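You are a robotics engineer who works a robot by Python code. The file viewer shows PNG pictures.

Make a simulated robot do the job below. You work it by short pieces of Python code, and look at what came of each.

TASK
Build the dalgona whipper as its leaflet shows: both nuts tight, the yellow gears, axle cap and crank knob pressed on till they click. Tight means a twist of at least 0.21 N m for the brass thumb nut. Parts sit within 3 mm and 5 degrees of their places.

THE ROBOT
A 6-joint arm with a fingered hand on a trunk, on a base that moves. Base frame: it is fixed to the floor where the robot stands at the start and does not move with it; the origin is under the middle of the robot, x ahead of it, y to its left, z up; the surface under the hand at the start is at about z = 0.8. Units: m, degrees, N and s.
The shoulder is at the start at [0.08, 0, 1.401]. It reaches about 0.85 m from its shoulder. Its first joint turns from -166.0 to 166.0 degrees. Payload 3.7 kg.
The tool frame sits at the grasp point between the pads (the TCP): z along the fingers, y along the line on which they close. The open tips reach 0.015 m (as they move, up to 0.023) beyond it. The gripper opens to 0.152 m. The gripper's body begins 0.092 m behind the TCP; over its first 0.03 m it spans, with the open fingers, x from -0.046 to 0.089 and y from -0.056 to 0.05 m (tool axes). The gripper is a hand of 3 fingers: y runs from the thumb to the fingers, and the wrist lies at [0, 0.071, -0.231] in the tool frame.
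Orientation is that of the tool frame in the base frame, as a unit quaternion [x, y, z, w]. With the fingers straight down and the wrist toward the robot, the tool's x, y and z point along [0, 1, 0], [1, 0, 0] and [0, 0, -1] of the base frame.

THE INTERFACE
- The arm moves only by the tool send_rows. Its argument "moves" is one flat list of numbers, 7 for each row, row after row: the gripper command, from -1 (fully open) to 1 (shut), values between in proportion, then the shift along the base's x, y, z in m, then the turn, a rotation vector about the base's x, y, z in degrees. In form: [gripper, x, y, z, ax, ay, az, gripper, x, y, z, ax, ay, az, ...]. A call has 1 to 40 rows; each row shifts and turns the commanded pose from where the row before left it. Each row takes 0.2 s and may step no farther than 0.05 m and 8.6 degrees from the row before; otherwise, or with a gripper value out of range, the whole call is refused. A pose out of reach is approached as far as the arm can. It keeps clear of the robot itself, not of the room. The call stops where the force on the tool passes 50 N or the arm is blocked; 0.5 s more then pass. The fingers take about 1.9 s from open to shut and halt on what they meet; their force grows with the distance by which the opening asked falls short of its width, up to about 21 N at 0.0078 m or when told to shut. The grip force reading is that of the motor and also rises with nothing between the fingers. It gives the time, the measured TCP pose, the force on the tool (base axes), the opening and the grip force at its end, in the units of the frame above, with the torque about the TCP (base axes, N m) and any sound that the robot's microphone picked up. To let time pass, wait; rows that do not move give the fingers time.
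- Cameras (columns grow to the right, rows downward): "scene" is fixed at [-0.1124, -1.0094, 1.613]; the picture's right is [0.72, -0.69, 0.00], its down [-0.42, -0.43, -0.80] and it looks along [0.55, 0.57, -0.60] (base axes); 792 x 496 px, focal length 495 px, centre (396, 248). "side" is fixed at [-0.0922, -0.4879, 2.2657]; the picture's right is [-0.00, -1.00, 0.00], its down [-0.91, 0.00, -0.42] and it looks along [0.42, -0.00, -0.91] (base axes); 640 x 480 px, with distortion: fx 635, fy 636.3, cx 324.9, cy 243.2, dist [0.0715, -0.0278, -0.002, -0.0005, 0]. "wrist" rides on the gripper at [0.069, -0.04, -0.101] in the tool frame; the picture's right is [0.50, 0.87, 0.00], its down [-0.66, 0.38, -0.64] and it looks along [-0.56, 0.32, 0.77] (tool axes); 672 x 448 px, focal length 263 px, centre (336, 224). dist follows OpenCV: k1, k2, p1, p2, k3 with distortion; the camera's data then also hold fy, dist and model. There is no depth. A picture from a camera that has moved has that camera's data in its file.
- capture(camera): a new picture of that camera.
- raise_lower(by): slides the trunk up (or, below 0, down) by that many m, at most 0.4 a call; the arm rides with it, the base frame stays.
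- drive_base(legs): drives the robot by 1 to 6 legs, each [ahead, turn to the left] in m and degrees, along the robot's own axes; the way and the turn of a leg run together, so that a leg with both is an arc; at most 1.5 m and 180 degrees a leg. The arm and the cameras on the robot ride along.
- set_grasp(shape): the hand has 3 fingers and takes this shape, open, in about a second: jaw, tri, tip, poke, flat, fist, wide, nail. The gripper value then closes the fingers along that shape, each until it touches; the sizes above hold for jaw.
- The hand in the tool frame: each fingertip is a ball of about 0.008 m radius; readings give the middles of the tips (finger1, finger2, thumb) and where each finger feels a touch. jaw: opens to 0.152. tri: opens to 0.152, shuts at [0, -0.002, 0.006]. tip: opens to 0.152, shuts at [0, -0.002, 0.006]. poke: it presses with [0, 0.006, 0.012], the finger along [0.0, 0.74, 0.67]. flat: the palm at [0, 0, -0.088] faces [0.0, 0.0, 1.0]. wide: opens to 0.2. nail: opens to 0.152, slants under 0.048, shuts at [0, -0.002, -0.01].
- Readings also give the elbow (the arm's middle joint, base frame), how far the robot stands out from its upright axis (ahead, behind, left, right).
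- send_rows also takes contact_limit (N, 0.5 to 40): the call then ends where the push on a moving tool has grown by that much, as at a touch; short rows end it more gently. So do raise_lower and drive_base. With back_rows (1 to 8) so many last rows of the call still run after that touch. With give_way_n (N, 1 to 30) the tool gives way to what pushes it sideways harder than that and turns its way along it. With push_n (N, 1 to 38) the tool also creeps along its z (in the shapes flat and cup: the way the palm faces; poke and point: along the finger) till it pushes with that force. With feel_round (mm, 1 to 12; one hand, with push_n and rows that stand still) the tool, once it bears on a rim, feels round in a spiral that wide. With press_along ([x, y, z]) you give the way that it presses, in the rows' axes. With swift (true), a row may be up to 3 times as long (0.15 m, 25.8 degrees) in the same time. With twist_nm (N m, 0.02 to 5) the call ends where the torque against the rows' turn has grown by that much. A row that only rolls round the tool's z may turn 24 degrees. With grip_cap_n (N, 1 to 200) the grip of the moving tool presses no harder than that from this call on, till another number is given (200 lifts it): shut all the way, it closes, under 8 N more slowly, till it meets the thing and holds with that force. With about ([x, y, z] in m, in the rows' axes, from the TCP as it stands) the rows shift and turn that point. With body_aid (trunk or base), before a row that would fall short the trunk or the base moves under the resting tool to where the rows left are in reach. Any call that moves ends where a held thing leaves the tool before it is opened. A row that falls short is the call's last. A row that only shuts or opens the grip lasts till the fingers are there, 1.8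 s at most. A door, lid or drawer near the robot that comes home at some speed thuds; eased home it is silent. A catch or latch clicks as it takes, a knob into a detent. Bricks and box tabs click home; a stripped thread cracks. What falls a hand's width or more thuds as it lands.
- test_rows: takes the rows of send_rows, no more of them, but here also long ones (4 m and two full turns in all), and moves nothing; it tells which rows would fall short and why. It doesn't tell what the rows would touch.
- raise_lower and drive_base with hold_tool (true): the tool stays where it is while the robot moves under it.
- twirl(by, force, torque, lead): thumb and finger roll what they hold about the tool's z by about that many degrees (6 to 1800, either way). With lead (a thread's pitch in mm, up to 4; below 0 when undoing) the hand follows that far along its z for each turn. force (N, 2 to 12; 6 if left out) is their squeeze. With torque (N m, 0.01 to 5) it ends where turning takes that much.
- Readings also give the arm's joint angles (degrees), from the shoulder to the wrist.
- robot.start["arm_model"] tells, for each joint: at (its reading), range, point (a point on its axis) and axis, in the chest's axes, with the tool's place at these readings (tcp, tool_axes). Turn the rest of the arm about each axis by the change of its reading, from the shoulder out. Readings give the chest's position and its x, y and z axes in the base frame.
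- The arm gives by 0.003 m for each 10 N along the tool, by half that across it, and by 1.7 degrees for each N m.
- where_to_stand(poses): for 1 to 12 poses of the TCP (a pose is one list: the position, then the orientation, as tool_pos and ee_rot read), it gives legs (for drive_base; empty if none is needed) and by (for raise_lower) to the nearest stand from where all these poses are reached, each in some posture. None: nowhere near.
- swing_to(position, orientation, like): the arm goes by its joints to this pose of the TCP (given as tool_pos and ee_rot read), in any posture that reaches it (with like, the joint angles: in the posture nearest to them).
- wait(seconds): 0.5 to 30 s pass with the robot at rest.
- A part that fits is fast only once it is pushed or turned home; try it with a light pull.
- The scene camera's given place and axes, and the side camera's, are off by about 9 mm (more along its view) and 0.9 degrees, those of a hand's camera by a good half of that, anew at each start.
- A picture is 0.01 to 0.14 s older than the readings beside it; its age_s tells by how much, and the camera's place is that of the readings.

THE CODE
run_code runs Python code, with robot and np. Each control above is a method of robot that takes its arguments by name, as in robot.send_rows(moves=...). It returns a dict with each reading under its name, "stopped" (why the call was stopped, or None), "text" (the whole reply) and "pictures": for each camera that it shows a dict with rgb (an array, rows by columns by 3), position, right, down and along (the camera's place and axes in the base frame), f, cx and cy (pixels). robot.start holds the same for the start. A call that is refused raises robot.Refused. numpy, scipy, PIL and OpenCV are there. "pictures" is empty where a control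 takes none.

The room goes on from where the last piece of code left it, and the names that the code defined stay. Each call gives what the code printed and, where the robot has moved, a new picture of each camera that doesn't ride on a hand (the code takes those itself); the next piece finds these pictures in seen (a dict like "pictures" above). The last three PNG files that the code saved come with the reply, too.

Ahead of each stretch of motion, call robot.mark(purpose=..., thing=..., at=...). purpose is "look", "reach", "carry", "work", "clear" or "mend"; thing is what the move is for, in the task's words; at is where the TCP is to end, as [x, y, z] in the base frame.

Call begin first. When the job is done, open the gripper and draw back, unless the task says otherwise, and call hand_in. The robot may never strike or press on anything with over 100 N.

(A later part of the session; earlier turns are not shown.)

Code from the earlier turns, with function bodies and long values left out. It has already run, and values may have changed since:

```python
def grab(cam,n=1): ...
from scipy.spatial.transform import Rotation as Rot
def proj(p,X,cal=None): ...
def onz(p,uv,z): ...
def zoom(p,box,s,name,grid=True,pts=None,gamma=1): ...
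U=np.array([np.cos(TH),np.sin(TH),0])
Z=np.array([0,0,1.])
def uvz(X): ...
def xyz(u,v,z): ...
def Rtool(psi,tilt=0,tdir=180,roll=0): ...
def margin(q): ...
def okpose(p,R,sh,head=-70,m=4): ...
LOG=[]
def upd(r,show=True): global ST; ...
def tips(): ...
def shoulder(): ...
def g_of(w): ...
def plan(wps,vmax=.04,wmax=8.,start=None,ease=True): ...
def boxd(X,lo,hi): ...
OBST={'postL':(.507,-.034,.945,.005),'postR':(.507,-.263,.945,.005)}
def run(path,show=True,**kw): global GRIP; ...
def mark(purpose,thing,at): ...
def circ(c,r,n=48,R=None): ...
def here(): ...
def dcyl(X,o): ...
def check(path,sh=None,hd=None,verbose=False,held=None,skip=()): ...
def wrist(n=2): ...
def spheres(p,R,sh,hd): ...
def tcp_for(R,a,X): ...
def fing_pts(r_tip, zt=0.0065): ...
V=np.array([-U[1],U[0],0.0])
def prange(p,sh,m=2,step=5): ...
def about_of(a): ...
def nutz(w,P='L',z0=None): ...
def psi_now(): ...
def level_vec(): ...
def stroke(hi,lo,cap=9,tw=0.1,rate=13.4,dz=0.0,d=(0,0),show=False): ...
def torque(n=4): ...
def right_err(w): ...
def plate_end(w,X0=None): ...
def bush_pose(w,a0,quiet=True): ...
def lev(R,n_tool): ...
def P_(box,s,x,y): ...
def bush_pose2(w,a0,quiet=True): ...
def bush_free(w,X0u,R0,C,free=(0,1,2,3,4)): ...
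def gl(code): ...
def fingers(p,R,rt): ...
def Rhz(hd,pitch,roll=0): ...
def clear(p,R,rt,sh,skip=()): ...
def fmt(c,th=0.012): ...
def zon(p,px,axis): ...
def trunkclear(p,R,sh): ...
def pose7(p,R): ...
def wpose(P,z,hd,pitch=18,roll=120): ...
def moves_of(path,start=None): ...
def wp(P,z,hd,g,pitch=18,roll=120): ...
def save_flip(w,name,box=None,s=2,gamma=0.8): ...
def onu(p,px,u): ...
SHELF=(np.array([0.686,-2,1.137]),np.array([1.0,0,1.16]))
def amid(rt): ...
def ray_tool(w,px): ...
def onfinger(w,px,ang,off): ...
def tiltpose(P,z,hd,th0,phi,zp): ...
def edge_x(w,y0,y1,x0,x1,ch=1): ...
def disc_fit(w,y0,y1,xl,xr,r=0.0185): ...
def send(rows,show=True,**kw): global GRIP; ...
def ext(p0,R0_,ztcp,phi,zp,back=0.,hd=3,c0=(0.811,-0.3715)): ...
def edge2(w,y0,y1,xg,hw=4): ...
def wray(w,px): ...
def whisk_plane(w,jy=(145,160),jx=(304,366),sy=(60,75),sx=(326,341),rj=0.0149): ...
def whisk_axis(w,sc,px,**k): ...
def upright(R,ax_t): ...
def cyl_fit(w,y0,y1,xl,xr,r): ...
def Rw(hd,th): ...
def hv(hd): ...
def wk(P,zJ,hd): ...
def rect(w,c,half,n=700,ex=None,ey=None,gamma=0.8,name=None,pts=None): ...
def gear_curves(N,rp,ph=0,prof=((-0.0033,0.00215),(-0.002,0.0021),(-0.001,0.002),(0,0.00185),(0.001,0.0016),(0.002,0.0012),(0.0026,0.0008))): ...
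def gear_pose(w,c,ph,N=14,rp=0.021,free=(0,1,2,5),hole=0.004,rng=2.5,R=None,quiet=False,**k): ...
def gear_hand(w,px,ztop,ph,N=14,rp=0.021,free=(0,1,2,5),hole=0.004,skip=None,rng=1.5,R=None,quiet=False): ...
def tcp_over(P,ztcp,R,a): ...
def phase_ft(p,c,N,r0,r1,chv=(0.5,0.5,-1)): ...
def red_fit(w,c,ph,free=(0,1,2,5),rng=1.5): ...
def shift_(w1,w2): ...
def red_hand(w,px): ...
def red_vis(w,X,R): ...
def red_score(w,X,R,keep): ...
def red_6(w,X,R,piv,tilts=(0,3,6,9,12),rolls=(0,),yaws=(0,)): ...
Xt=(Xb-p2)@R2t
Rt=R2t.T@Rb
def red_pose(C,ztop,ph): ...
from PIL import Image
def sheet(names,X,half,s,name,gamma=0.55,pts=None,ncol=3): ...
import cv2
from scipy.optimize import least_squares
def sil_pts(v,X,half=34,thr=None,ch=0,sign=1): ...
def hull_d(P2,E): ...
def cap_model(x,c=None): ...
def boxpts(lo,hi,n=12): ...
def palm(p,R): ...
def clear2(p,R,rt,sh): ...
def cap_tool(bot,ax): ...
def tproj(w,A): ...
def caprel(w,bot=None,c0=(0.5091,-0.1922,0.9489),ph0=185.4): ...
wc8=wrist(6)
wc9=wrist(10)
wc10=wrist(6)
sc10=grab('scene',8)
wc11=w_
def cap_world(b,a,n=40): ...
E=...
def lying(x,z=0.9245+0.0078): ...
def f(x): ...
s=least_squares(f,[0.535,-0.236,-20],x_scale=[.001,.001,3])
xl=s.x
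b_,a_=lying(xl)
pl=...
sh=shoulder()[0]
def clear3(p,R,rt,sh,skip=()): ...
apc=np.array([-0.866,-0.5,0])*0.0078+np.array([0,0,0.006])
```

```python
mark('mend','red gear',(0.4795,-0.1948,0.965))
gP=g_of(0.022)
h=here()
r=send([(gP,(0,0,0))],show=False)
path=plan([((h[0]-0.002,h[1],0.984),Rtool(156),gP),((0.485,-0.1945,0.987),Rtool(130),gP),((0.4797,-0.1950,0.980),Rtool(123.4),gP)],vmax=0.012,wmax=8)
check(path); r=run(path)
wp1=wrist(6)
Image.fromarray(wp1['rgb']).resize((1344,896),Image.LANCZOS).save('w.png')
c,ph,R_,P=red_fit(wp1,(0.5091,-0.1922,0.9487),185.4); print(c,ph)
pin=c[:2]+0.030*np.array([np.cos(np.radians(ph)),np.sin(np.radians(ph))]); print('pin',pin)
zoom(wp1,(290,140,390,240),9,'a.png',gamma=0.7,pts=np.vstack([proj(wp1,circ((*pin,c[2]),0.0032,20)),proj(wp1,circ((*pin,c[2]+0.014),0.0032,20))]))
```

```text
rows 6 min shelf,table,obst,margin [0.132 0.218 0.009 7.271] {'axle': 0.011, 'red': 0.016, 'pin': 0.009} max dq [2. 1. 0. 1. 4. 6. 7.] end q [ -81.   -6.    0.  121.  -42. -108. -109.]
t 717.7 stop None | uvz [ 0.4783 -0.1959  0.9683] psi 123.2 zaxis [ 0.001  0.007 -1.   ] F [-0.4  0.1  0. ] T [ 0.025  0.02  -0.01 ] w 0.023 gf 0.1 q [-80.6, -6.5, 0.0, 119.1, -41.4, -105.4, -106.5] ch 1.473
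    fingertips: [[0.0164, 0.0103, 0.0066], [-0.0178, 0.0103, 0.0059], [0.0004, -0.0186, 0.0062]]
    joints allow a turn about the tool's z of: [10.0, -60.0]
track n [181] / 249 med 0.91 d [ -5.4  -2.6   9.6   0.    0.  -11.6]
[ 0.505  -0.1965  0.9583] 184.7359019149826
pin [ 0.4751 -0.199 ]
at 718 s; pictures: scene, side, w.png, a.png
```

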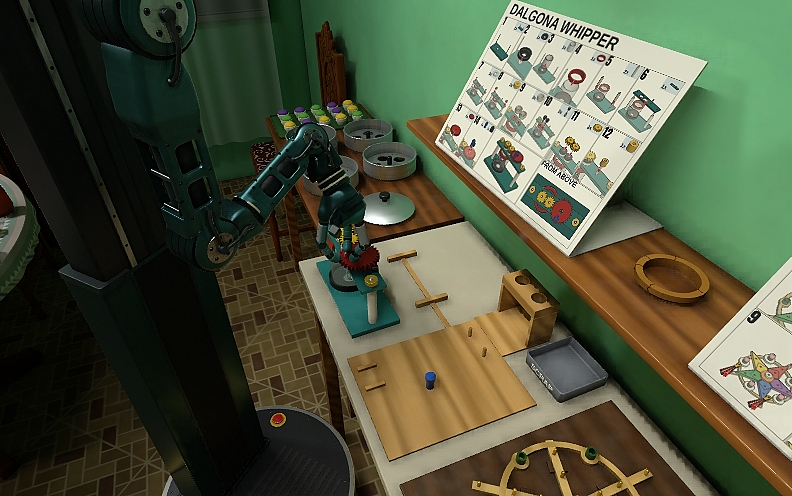

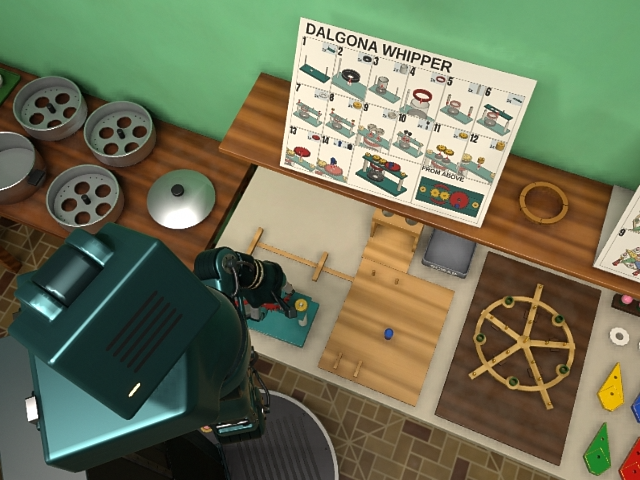

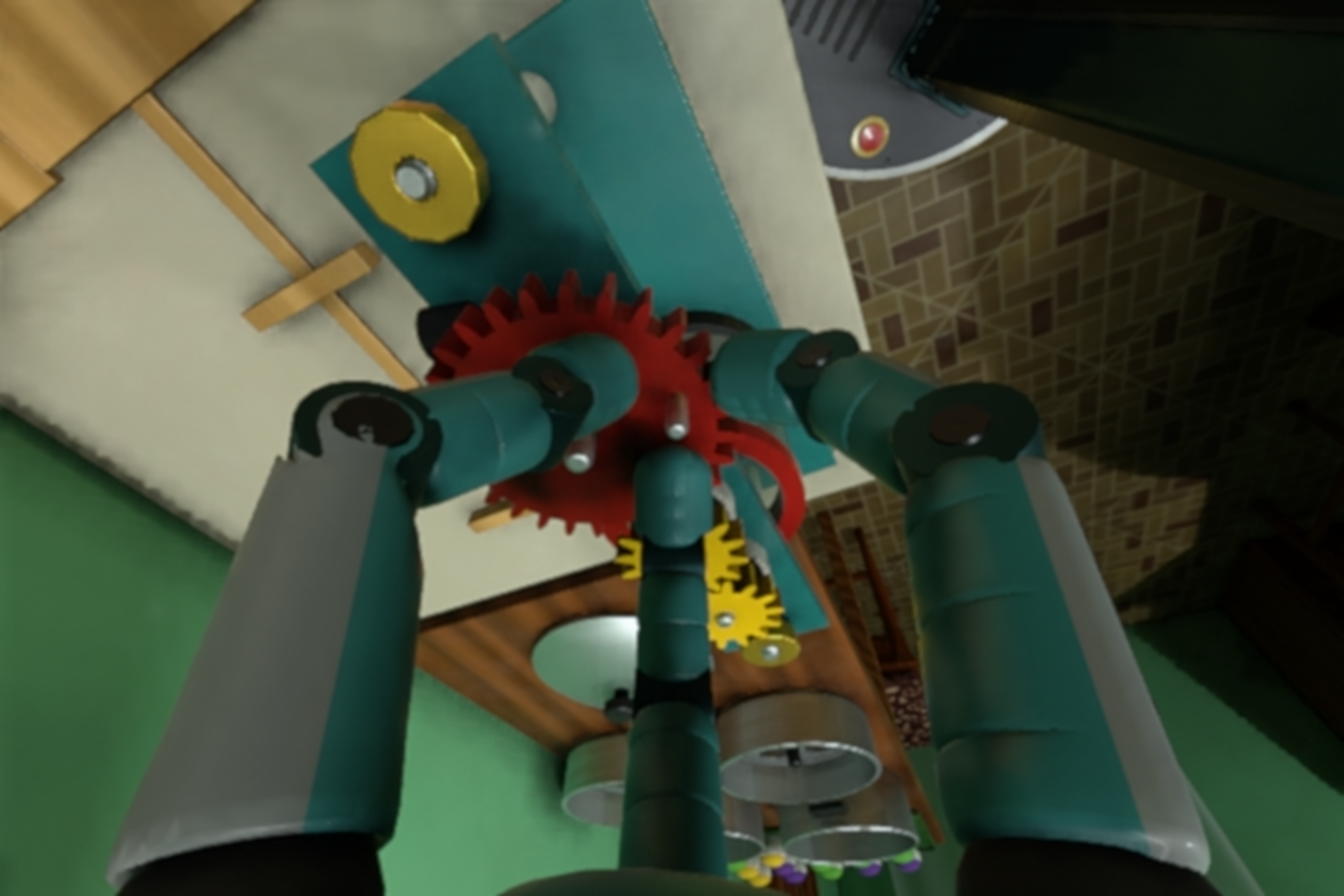

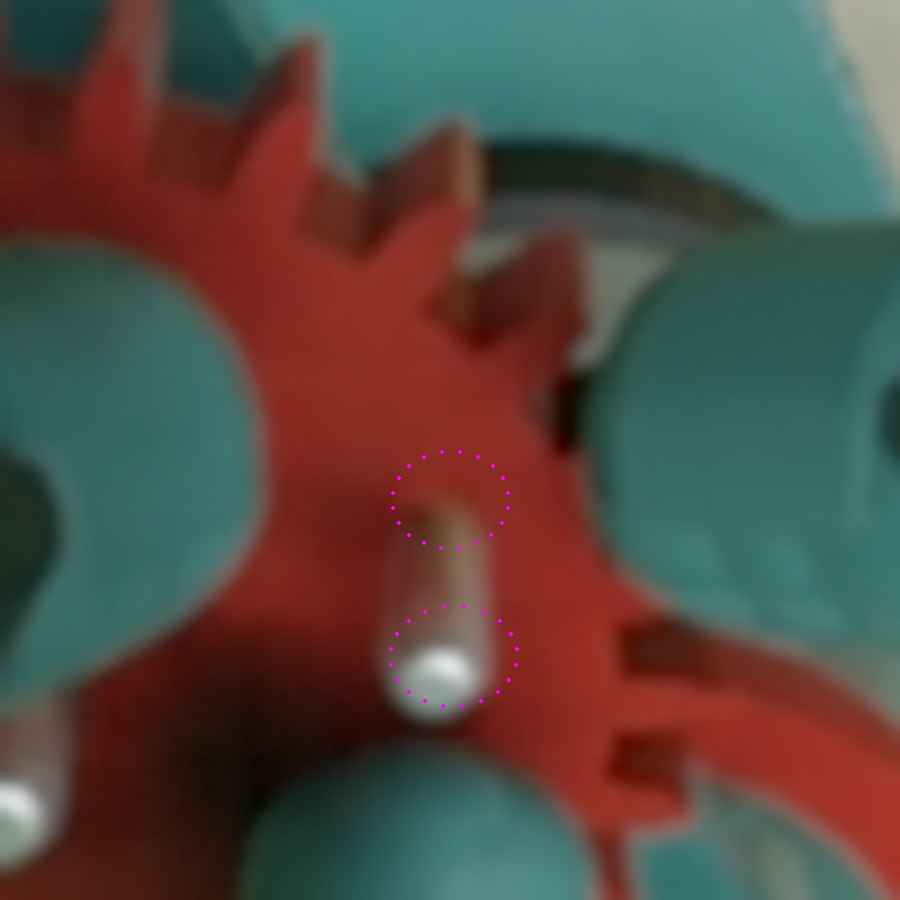

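```python
print(h); print([uvz(p).round(4) for p,R,g in path]); print(r['text'])
print(uvz(wp1['tool'][0]))
```

```text
[ 0.5102 -0.1925  0.9708]
[array([ 0.5089, -0.1926,  0.9827]), array([ 0.5042, -0.1926,  0.9854]), array([ 0.497 , -0.1932,  0.9864]), array([ 0.4892, -0.1941,  0.9869]), array([ 0.4826, -0.1947,  0.9849]), array([ 0.4797, -0.195 ,  0.98  ])]
t: 717.7
tool_pos: [0.3794, -0.351, 0.9683]
ee_rot: [-0.111, 0.994, 0.003, 0.002]
contact_force: [-0.3, 0.2, 0.0]
ft_torque: [0.03, 0.01, -0.01]
grip_width: 0.023
grip_force: 0.1
shape: tip
fingertips: [[0.0164, 0.0103, 0.0066], [-0.0178, 0.0103, 0.0059], [0.0004, -0.0186, 0.0062]]
joint angles: [-80.6, -6.5, 0.0, 119.1, -41.4, -105.4, -106.5]
elbow: [0.1092, -0.33, 1.1312]
joints allow a turn about the tool's z of: [10.0, -60.0]
trunk travel left (down, up): [-0.834, 0.006]
robot x, y, heading: [0.0889, -0.2521, -70.9]
stands out: [0.268, 0.268, 0.304, 0.304]
chest position: [0.0896, -0.2525, 1.4731]
chest axes: [[0.3342, -0.9425, 0.0], [0.9425, 0.3342, 0.0], [0.0, 0.0, 1.0]]
[ 0.4788 -0.1953  0.968 ]
at 718 s; pictures: none, as the robot has not moved
```

```python
for L_ in LOG[-4:]:
    print(L_['t'],uvz(np.array(L_['tool_pos'])).round(4),L_['contact_force'],L_['grip_width'],L_.get('stopped'))
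print(LOG[-2]['text'])
print(uvz(wc11['tool'][0]),uvz(wc10['tool'][0]),uvz(wc9['tool'][0]),uvz(wc8['tool'][0]))
```

```text
693.1 [ 0.5091 -0.1926  0.9799] [0.2, 0.0, 0.1] 0.0128 None
695.0 [ 0.5094 -0.1922  0.9664] [0.8, 0.2, 1.5] 0.0122 None
715.9 [ 0.5101 -0.1928  0.9771] [0.3, 0.5, 0.5] 0.0229 None
717.7 [ 0.4783 -0.1959  0.9683] [-0.3, 0.2, 0.0] 0.023 None
t: 715.9
tool_pos: [0.4103, -0.3592, 0.9771]
ee_rot: [-0.419, 0.908, -0.006, 0.022]
contact_force: [0.3, 0.5, 0.5]
mean force: [0.15, -0.21, 0.31]
ft_torque: [0.02, -0.01, 0.0]
grip_width: 0.0229
grip_force: 0.1
shape: tip
fingertips: [[0.0164, 0.0103, 0.0066], [-0.0178, 0.0103, 0.0059], [0.0004, -0.0186, 0.0062]]
joint angles: [-73.5, -9.4, 0.0, 123.1, -26.4, -81.0, -139.4]
elbow: [0.0944, -0.3308, 1.1319]
joints allow a turn about the tool's z of: [50.0, -20.0]
trunk travel left (down, up): [-0.834, 0.006]
robot x, y, heading: [0.0889, -0.2521, -70.9]
stands out: [0.305, 0.268, 0.315, 0.304]
chest position: [0.0894, -0.2526, 1.4731]
chest axes: [[0.3342, -0.9425, 0.0], [0.9425, 0.3342, 0.0001], [-0.0001, 0.0, 1.0]]
[ 0.5102 -0.1925  0.9708] [ 0.5102 -0.1925  0.9708] [ 0.5099 -0.1924  0.968 ] [ 0.5095 -0.1925  0.9659]
at 718 s; pictures: none, as the robot has not moved
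```

```python
best=[]
import io,contextlib
for ph0 in np.arange(176,192,2.):
    buf=io.StringIO()
    with contextlib.redirect_stdout(buf):
        c,ph,R_,P=red_fit(wp1,(0.5091,-0.1922,0.9487),ph0)
    print(ph0,c,round(ph,1),buf.getvalue().strip()[:40])
print('pin top',uvz(onz(wp1,np.array([290+437/9-.5,140+683/9-.5]),0.9625)))
print('axle top',[uvz(onz(wp1,np.array([579/2-.5,461/2-.5]),z)) for z in (0.960,0.9625)])
```

```text
176.0 [ 0.5092 -0.1918  0.9488] 178.6 track n [265] / 279 med 0.27 d [ 0.3  0.
178.0 [ 0.5093 -0.1916  0.9485] 178.7 track n [309] / 324 med 0.32 d [ 0.4  0.
180.0 [ 0.5093 -0.1916  0.9485] 178.7 track n [313] / 339 med 0.31 d [  0.4   
182.0 [ 0.5071 -0.1945  0.9531] 184.1 track n [188] / 282 med 0.95 d [-2.7 -1.
184.0 [ 0.5052 -0.1961  0.9574] 184.7 track n [177] / 249 med 0.79 d [-5.  -2.
186.0 [ 0.5049 -0.1969  0.9588] 184.5 track n [178] / 252 med 0.83 d [ -5.6  -
188.0 [ 0.5069 -0.1946  0.9532] 184.2 track n [182] / 267 med 0.86 d [ -2.9  -
190.0 [ 0.5092 -0.1916  0.9486] 191.6 track n [294] / 309 med 0.30 d [ 0.3  0.
pin top [ 0.48   -0.1909  0.9625]
axle top [array([ 0.5091, -0.1922,  0.96  ]), array([ 0.5076, -0.1939,  0.9625])]
at 718 s; pictures: none, as the robot has not moved
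```

```python
r=send([(gP,(0.0003,0.0024,-0.0015)),(gP,(0.0002,0.002,-0.0015))],contact_limit=3)
wp2=wrist(4); c,ph,R_,P=red_fit(wp2,(0.5093,-0.1916,0.9486),178.7)
pin=c[:2]+0.030*np.array([np.cos(np.radians(ph)),np.sin(np.radians(ph))]); t_=uvz(wp2['tool'][0]); print(c,ph,'pin',pin,'tool',t_,'diff',(pin-t_[:2])*1000,t_[2]-c[2])
```

```text
t 718.5 stop None | uvz [ 0.4791 -0.191   0.9652] psi 123.4 zaxis [ 0.001  0.007 -1.   ] F [-0.5 -0.4 -0.6] T [0.05  0.008 0.   ] w 0.023 gf 0.0 q [-81.4, -6.2, 0.0, 118.2, -41.4, -105.4, -105.6] ch 1.473
    fingertips: [[0.0164, 0.0103, 0.0066], [-0.0178, 0.0103, 0.0059], [0.0004, -0.0186, 0.0062]]
    joints allow a turn about the tool's z of: [10.0, -60.0]
track n [303] / 327 med 0.29 d [-0.  -0.7  0.5  0.   0.  -2.9]
[ 0.5096 -0.1923  0.9491] 178.53555065437575 pin [ 0.4796 -0.1915] tool [ 0.4794 -0.1916  0.9657] diff [0.1938 0.0589] 0.01659699159897665
at 719 s; pictures: scene, side
```

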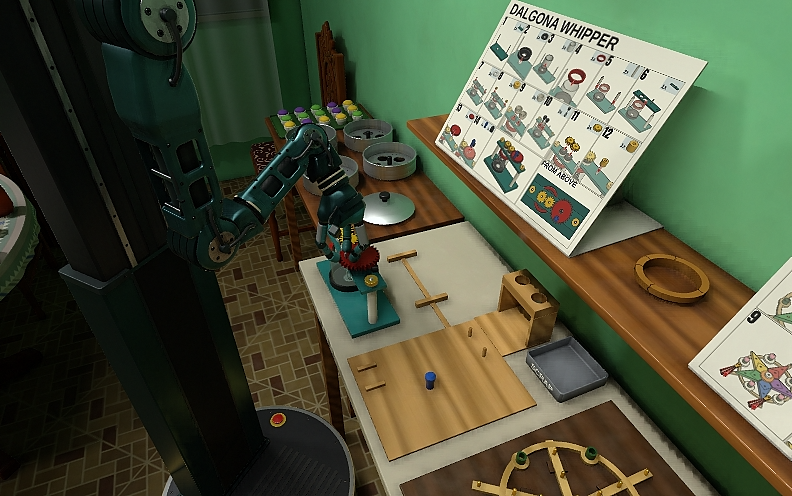

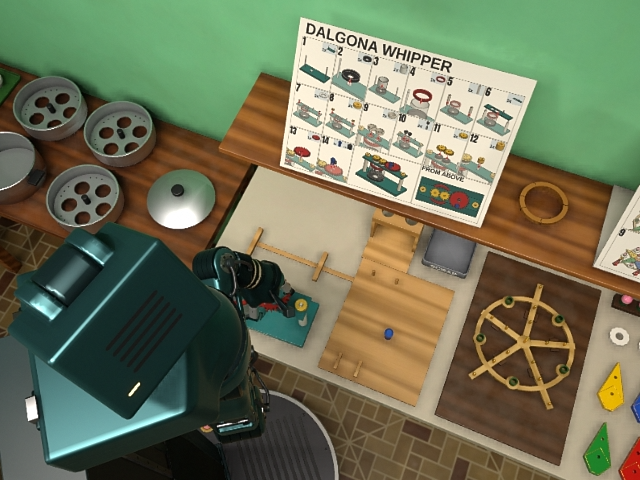

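```python
r=send([(gP,(0,0,-0.0008)),(1,(0,0,0))],grip_cap_n=15)
wp3=wrist(3)
r=send([(1,(0,0,0.002))]+[(1,(0,0,0.004))]*6,contact_limit=6)
wp4=wrist(4)
A=Image.fromarray(wp3['rgb']).crop((170,40,470,340)).resize((675,675),Image.LANCZOS);B=Image.fromarray(wp4['rgb']).crop((170,40,470,340)).resize((675,675),Image.LANCZOS)
S=Image.new('RGB',(1350,675));S.paste(A,(0,0));S.paste(B,(675,0));S.save('a.png')
```

```text
t 719.6 stop None | uvz [ 0.4797 -0.1906  0.9651] psi 123.4 zaxis [ 0.001  0.007 -1.   ] F [-0.4 -0.3  1.1] T [ 0.004 -0.009 -0.01 ] w 0.0129 gf 0.1 q [-81.6, -6.1, 0.0, 117.9, -41.4, -105.4, -105.4] ch 1.473
    fingertips: [[0.0098, 0.0061, 0.0063], [-0.0085, 0.0053, 0.0063], [0.0003, -0.0178, 0.0066]]
    touch: [[0.0031, 0.0015, 0.0067], [-0.0094, 0.0001, 0.0156], [-0.0054, -0.0195, 0.0158]]
    joints allow a turn about the tool's z of: [10.0, -60.0]
t 721.5 stop None | uvz [ 0.48   -0.1895  0.9895] psi 123.2 zaxis [-0.003  0.01  -1.   ] F [-0.   0.3 -1.1] T [-0.014  0.037 -0.01 ] w 0.0071 gf 14.9 q [-81.6, -4.9, 0.0, 122.4, -42.6, -109.6, -109.4] ch 1.473
    fingertips: [[0.0048, 0.0026, 0.0052], [-0.0033, 0.0016, 0.004], [0.0002, -0.0098, 0.0042]]
    touch: [-, -, [0.0011, -0.0065, 0.0039]]
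    joints allow a turn about the tool's z of: [0.0, -60.0]
at 721 s; pictures: scene, side, a.png
```

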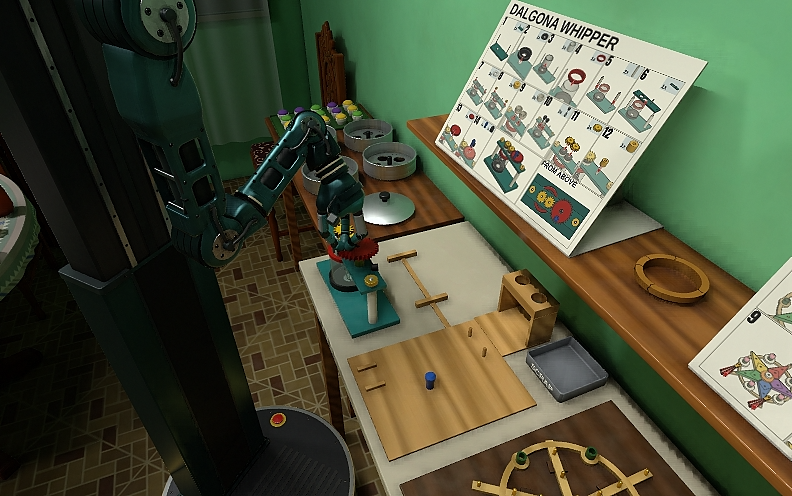

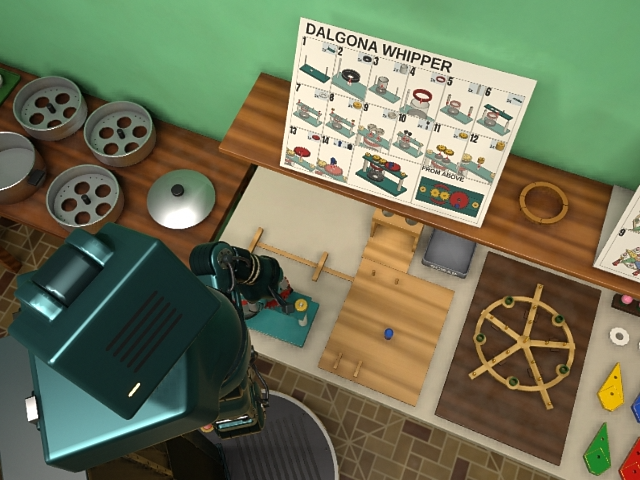

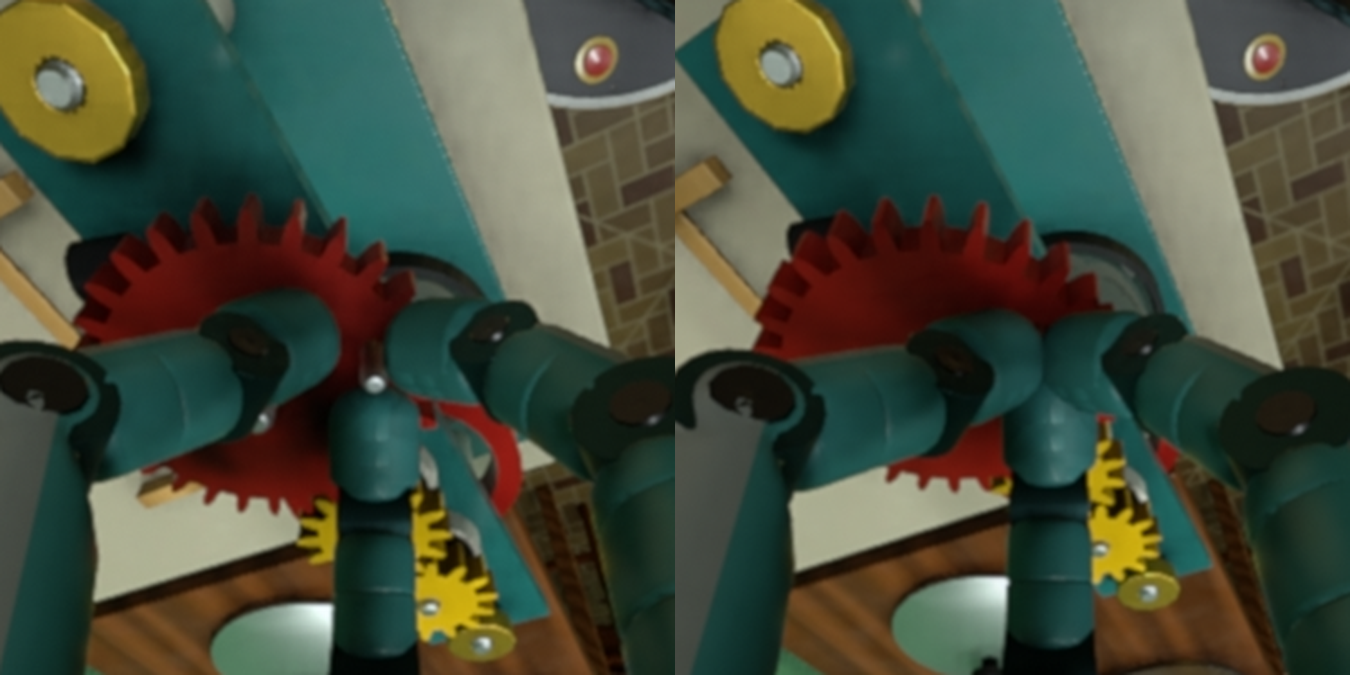

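```python
wp5=wrist(3)
sc11=grab('scene',4); zoom(sc11,(315,205,405,295),10,'b.png',gamma=0.7)
zoom(wp5,(190,100,400,310),5,'a.png',gamma=0.7)
print(Xt,Rt)
```

```text
[-0.0241 -0.0145  0.017 ] [[ 0.8669  0.4985 -0.0008]
 [ 0.4984 -0.8668 -0.0149]
 [-0.0081  0.0125 -0.9999]]
at 721 s; pictures: b.png, a.png
```

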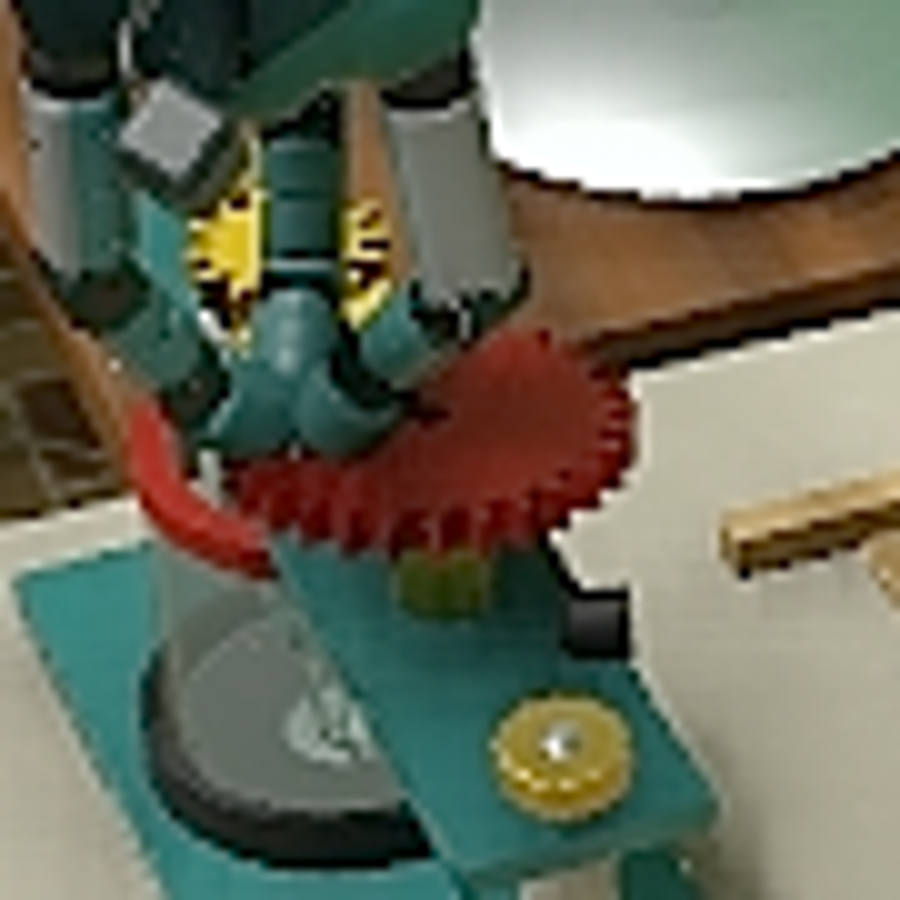

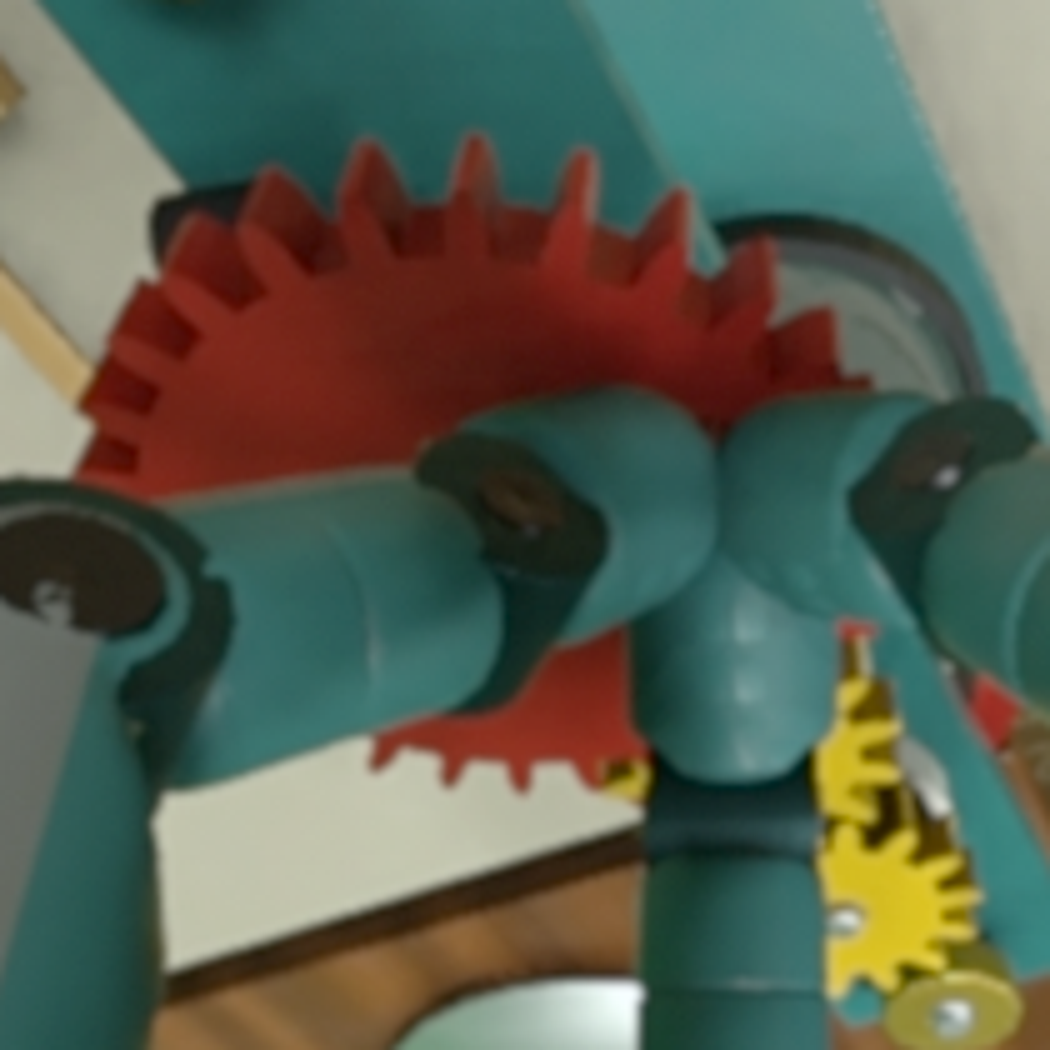

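```python
pT,RT=wp5['tool']
X0=pT+RT@(Xt+np.array([0,-0.002,0.003])); R0g=RT@Rt; R0g=Rot.from_rotvec(Z*np.radians(-4.5)).as_matrix()@R0g
piv=pT+RT@np.array([0,-0.002,0.005])
X0=piv+Rot.from_rotvec(Z*np.radians(-4.5)).as_matrix()@(X0-piv)
Xg,Rg_,keep=red_6(wp5,X0,R0g,piv,tilts=(-8,-4,0,4,8),rolls=(-15,-10,-5,0,5,10,15),yaws=(-6,-3,0,3,6))
P=np.vstack(keep)@Rg_.T+Xg
zoom(wp5,(190,100,400,310),5,'a.png',gamma=0.7,pts=proj(wp5,P))
rim=circ(tuple(uvz(Xg)),0.045,36,Rg_)-Rg_[:,2]*0.008
print('underside z range',uvz(rim)[:,2].min(),uvz(rim)[:,2].max(),'hub underside',uvz(Xg-Rg_[:,2]*0.008))
zoom(sc11,(315,205,405,295),10,'b.png',gamma=0.7,pts=proj(sc11,circ(tuple(uvz(Xg)),0.045,56,Rg_)))
```

```text
4.83 0 [ 0.5075 -0.1913  0.9706] [0.0402 0.107  0.9934] ph 175.9 23
4.53 4 [ 0.5055 -0.1951  0.9715] [0.0198 0.0393 0.999 ] ph 177.0 22
4.52 4 [ 0.5055 -0.1941  0.9685] [ 0.05   -0.0256  0.9984] ph 176.0 21
4.34 4 [ 0.5052 -0.196   0.9707] [ 0.0962 -0.0239  0.9951] ph 177.0 19
underside z range 0.9574954123357116 0.9677621453122816 hub underside [ 0.5072 -0.1922  0.9626]
at 721 s; pictures: a.png, b.png
```

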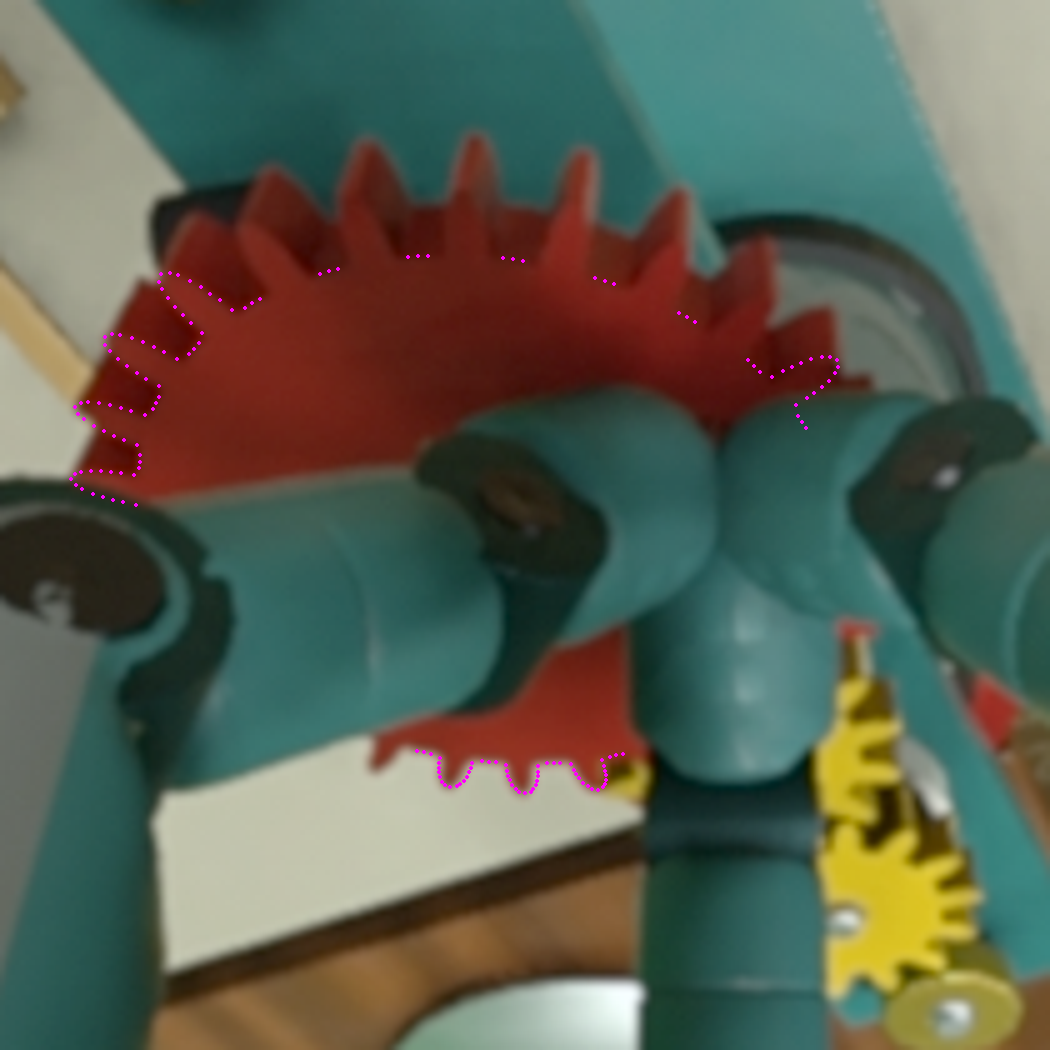

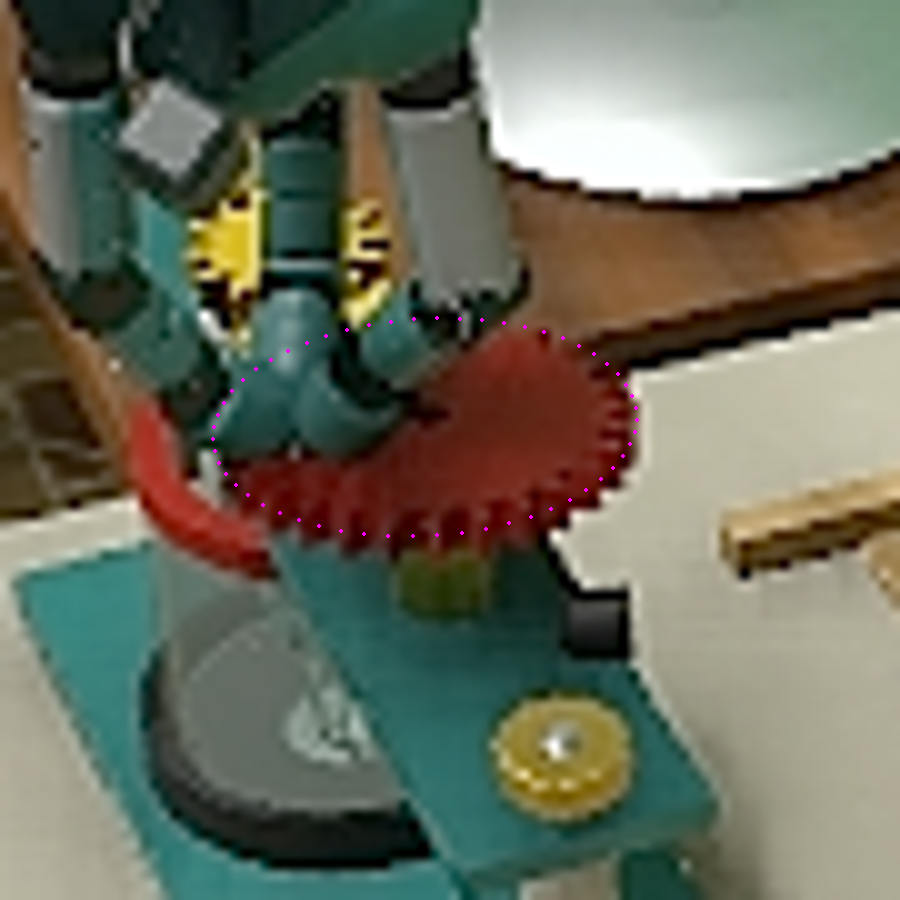

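```python
r=robot.wait(seconds=1.0); upd(r,True)
wp6=wrist(3)
def shift_of(wa,wb,box):
    x0,y0,x1,y1=box; f=lambda w:(w['rgb'][y0:y1,x0:x1,0].astype(np.float32)-w['rgb'][y0:y1,x0:x1,1].astype(np.float32))
    a,b=f(wa),f(wb); a=(a-a.mean())/a.std(); b=(b-b.mean())/b.std(); M=np.eye(2,3,dtype=np.float32)
    cc,M=cv2.findTransformECC(a,b,M,cv2.MOTION_TRANSLATION); return M[:,2].round(2),round(cc,3)
for bx_ in [(205,120,270,200),(270,120,350,165),(255,240,315,265)]: print(shift_of(wp4,wp6,bx_))
```

```text
t 722.5 stop None | uvz [ 0.4801 -0.1895  0.9896] psi 123.2 zaxis [-0.001  0.011 -1.   ] F [-0.  -0.4  0. ] T [-0.016  0.015 -0.01 ] w 0.006 gf 15.0 q [-81.6, -4.9, 0.0, 122.4, -42.6, -109.6, -109.4] ch 1.473
    mean force: [0.1, -0.22, -0.44]
    fingertips: [[0.0048, 0.0026, 0.0052], [-0.0024, 0.0016, 0.0043], [-0.0005, -0.0069, 0.0023]]
    touch: [-, -, [0.0047, -0.0061, 0.0083]]
(array([8.34, 4.95], dtype=float32), 0.954)
(array([-7.76, -0.54], dtype=float32), 0.916)
(array([5.93, 0.54], dtype=float32), 0.894)
at 722 s; pictures: scene, side
```

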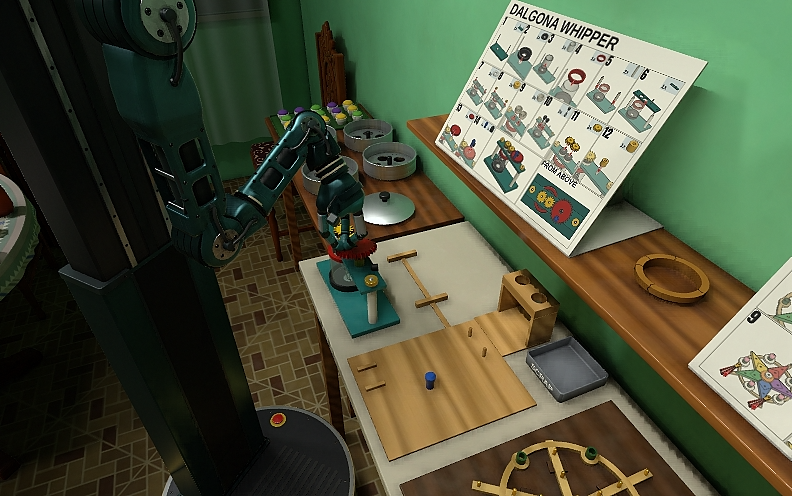

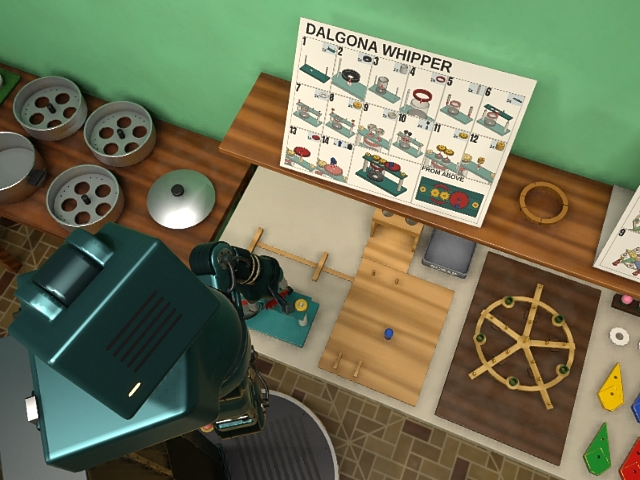

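```python
wp7=wrist(2); sc12=grab('scene',3); sd12=grab('side',2)
A=zoom(wp6,(190,100,400,310),3.2,None,gamma=0.7);B=zoom(wp7,(190,100,400,310),3.2,None,gamma=0.7)
S=Image.new('RGB',(1344,672));S.paste(A,(0,0));S.paste(B,(672,0));S.save('a.png')
zoom(sc12,(315,205,405,295),10,'b.png',gamma=0.7)
```

```text
at 722 s; pictures: a.png, b.png
```

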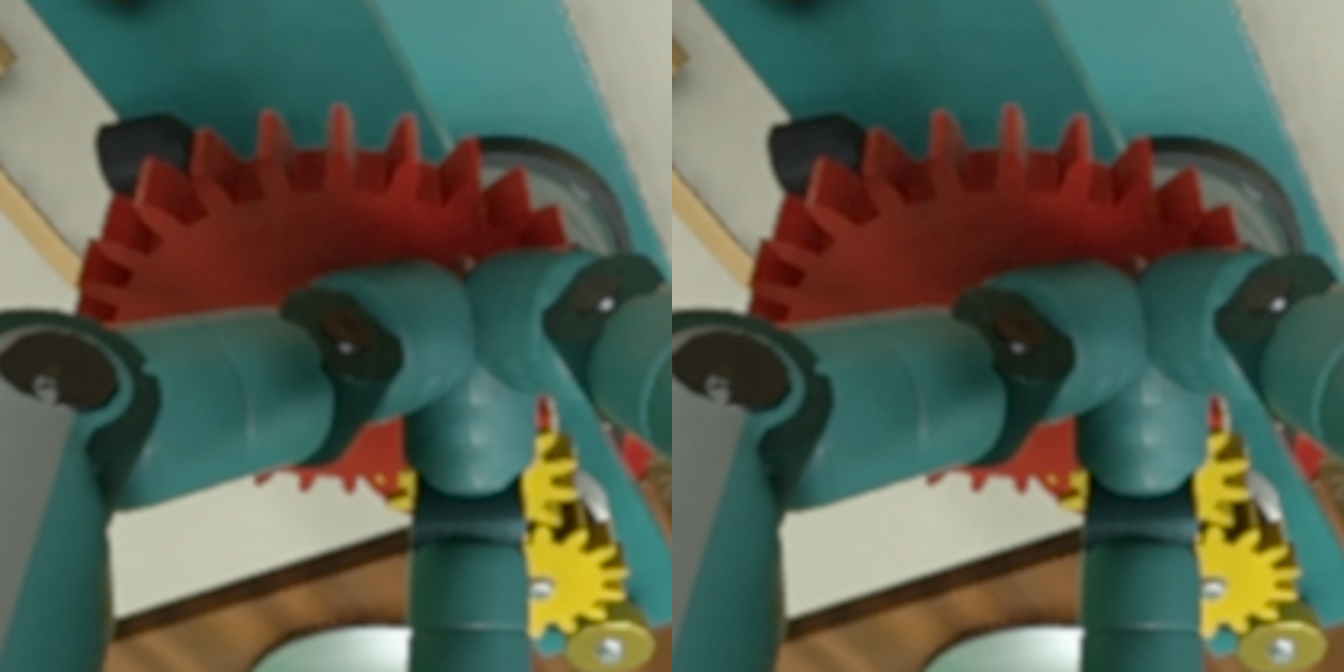

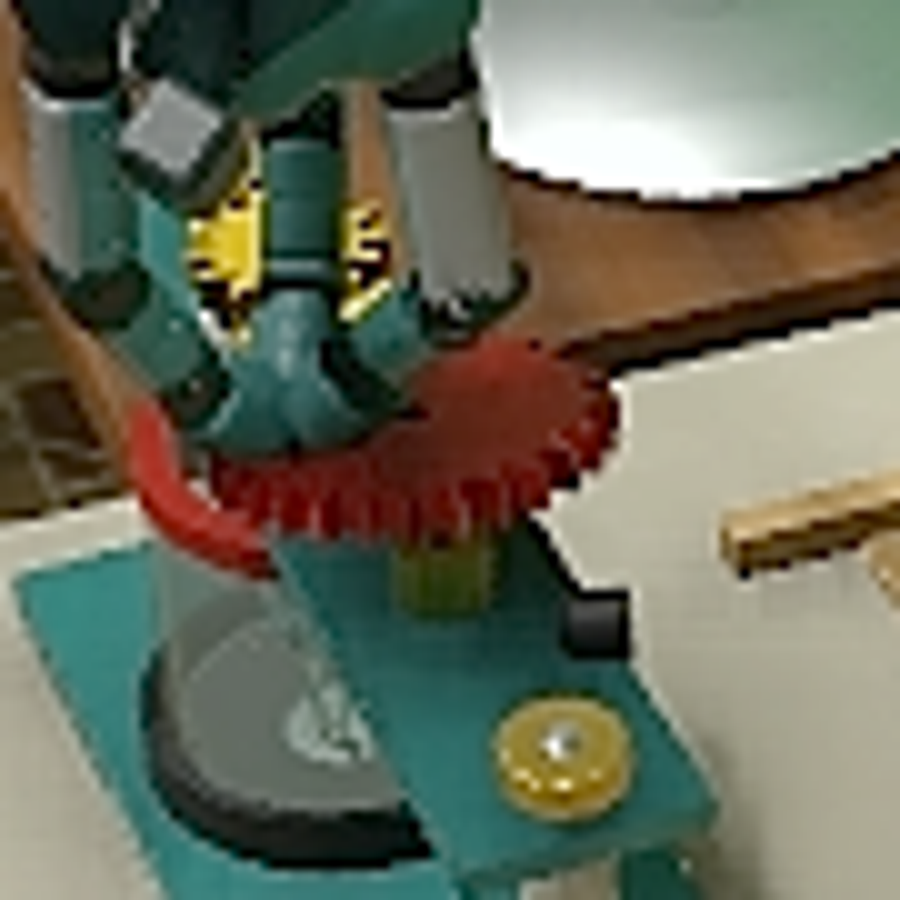

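```python
wp8=wrist(8)
piv=Xg+Rg_[:,0]*0.03+Rg_[:,2]*0.013
X0=Xg+xyz(-0.002,-0.002,-0.001); piv=piv+xyz(-0.002,-0.002,-0.001)
Xg2,Rg2,keep=red_6(wp8,X0,Rg_,piv,tilts=(-8,-4,0,4,8),rolls=(0,4,8,12,16,20),yaws=(-6,-3,0,3,6,9))
def full_outline(X,R,dz=0):
    cs=gear_curves(28,0.042); return np.vstack(cs)@R.T+X+R[:,2]*dz
P=full_outline(Xg2,Rg2)
zoom(wp8,(190,100,400,310),5,'a.png',gamma=0.7,pts=proj(wp8,P))
rim=circ(tuple(uvz(Xg2)),0.045,36,Rg2)-Rg2[:,2]*0.008
print('underside z range',uvz(rim)[:,2].min(),uvz(rim)[:,2].max(),'hub underside',uvz(Xg2-Rg2[:,2]*0.008),'pin top',uvz(Xg2+Rg2[:,0]*0.03+Rg2[:,2]*0.014), uvz(tips()))
sc12=grab('scene',8)
zoom(sc12,(315,205,405,295),10,'b.png',gamma=0.7,pts=proj(sc12,circ(tuple(uvz(Xg2)),0.045,56,Rg2)))
```

```text
4.73 0 [ 0.5046 -0.1957  0.9698] [-0.0866  0.1328  0.9874] ph 167.4 11
4.26 0 [ 0.5025 -0.1962  0.9745] [0.0101 0.1457 0.9893] ph 173.4 14
4.22 -4 [ 0.5043 -0.1957  0.9707] [-0.0911  0.1143  0.9893] ph 167.9 14
4.13 8 [ 0.5039 -0.1977  0.9636] [0.1037 0.3727 0.9221] ph 167.7 12
underside z range 0.9547798143878544 0.9690130495590915 hub underside [ 0.5053 -0.1968  0.9619] pin top [ 0.4743 -0.1874  0.9802] [[ 0.4735 -0.1902  0.9841]
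 [ 0.48   -0.1871  0.9851]
 [ 0.4831 -0.1952  0.987 ]]
at 722 s; pictures: a.png, b.png
```

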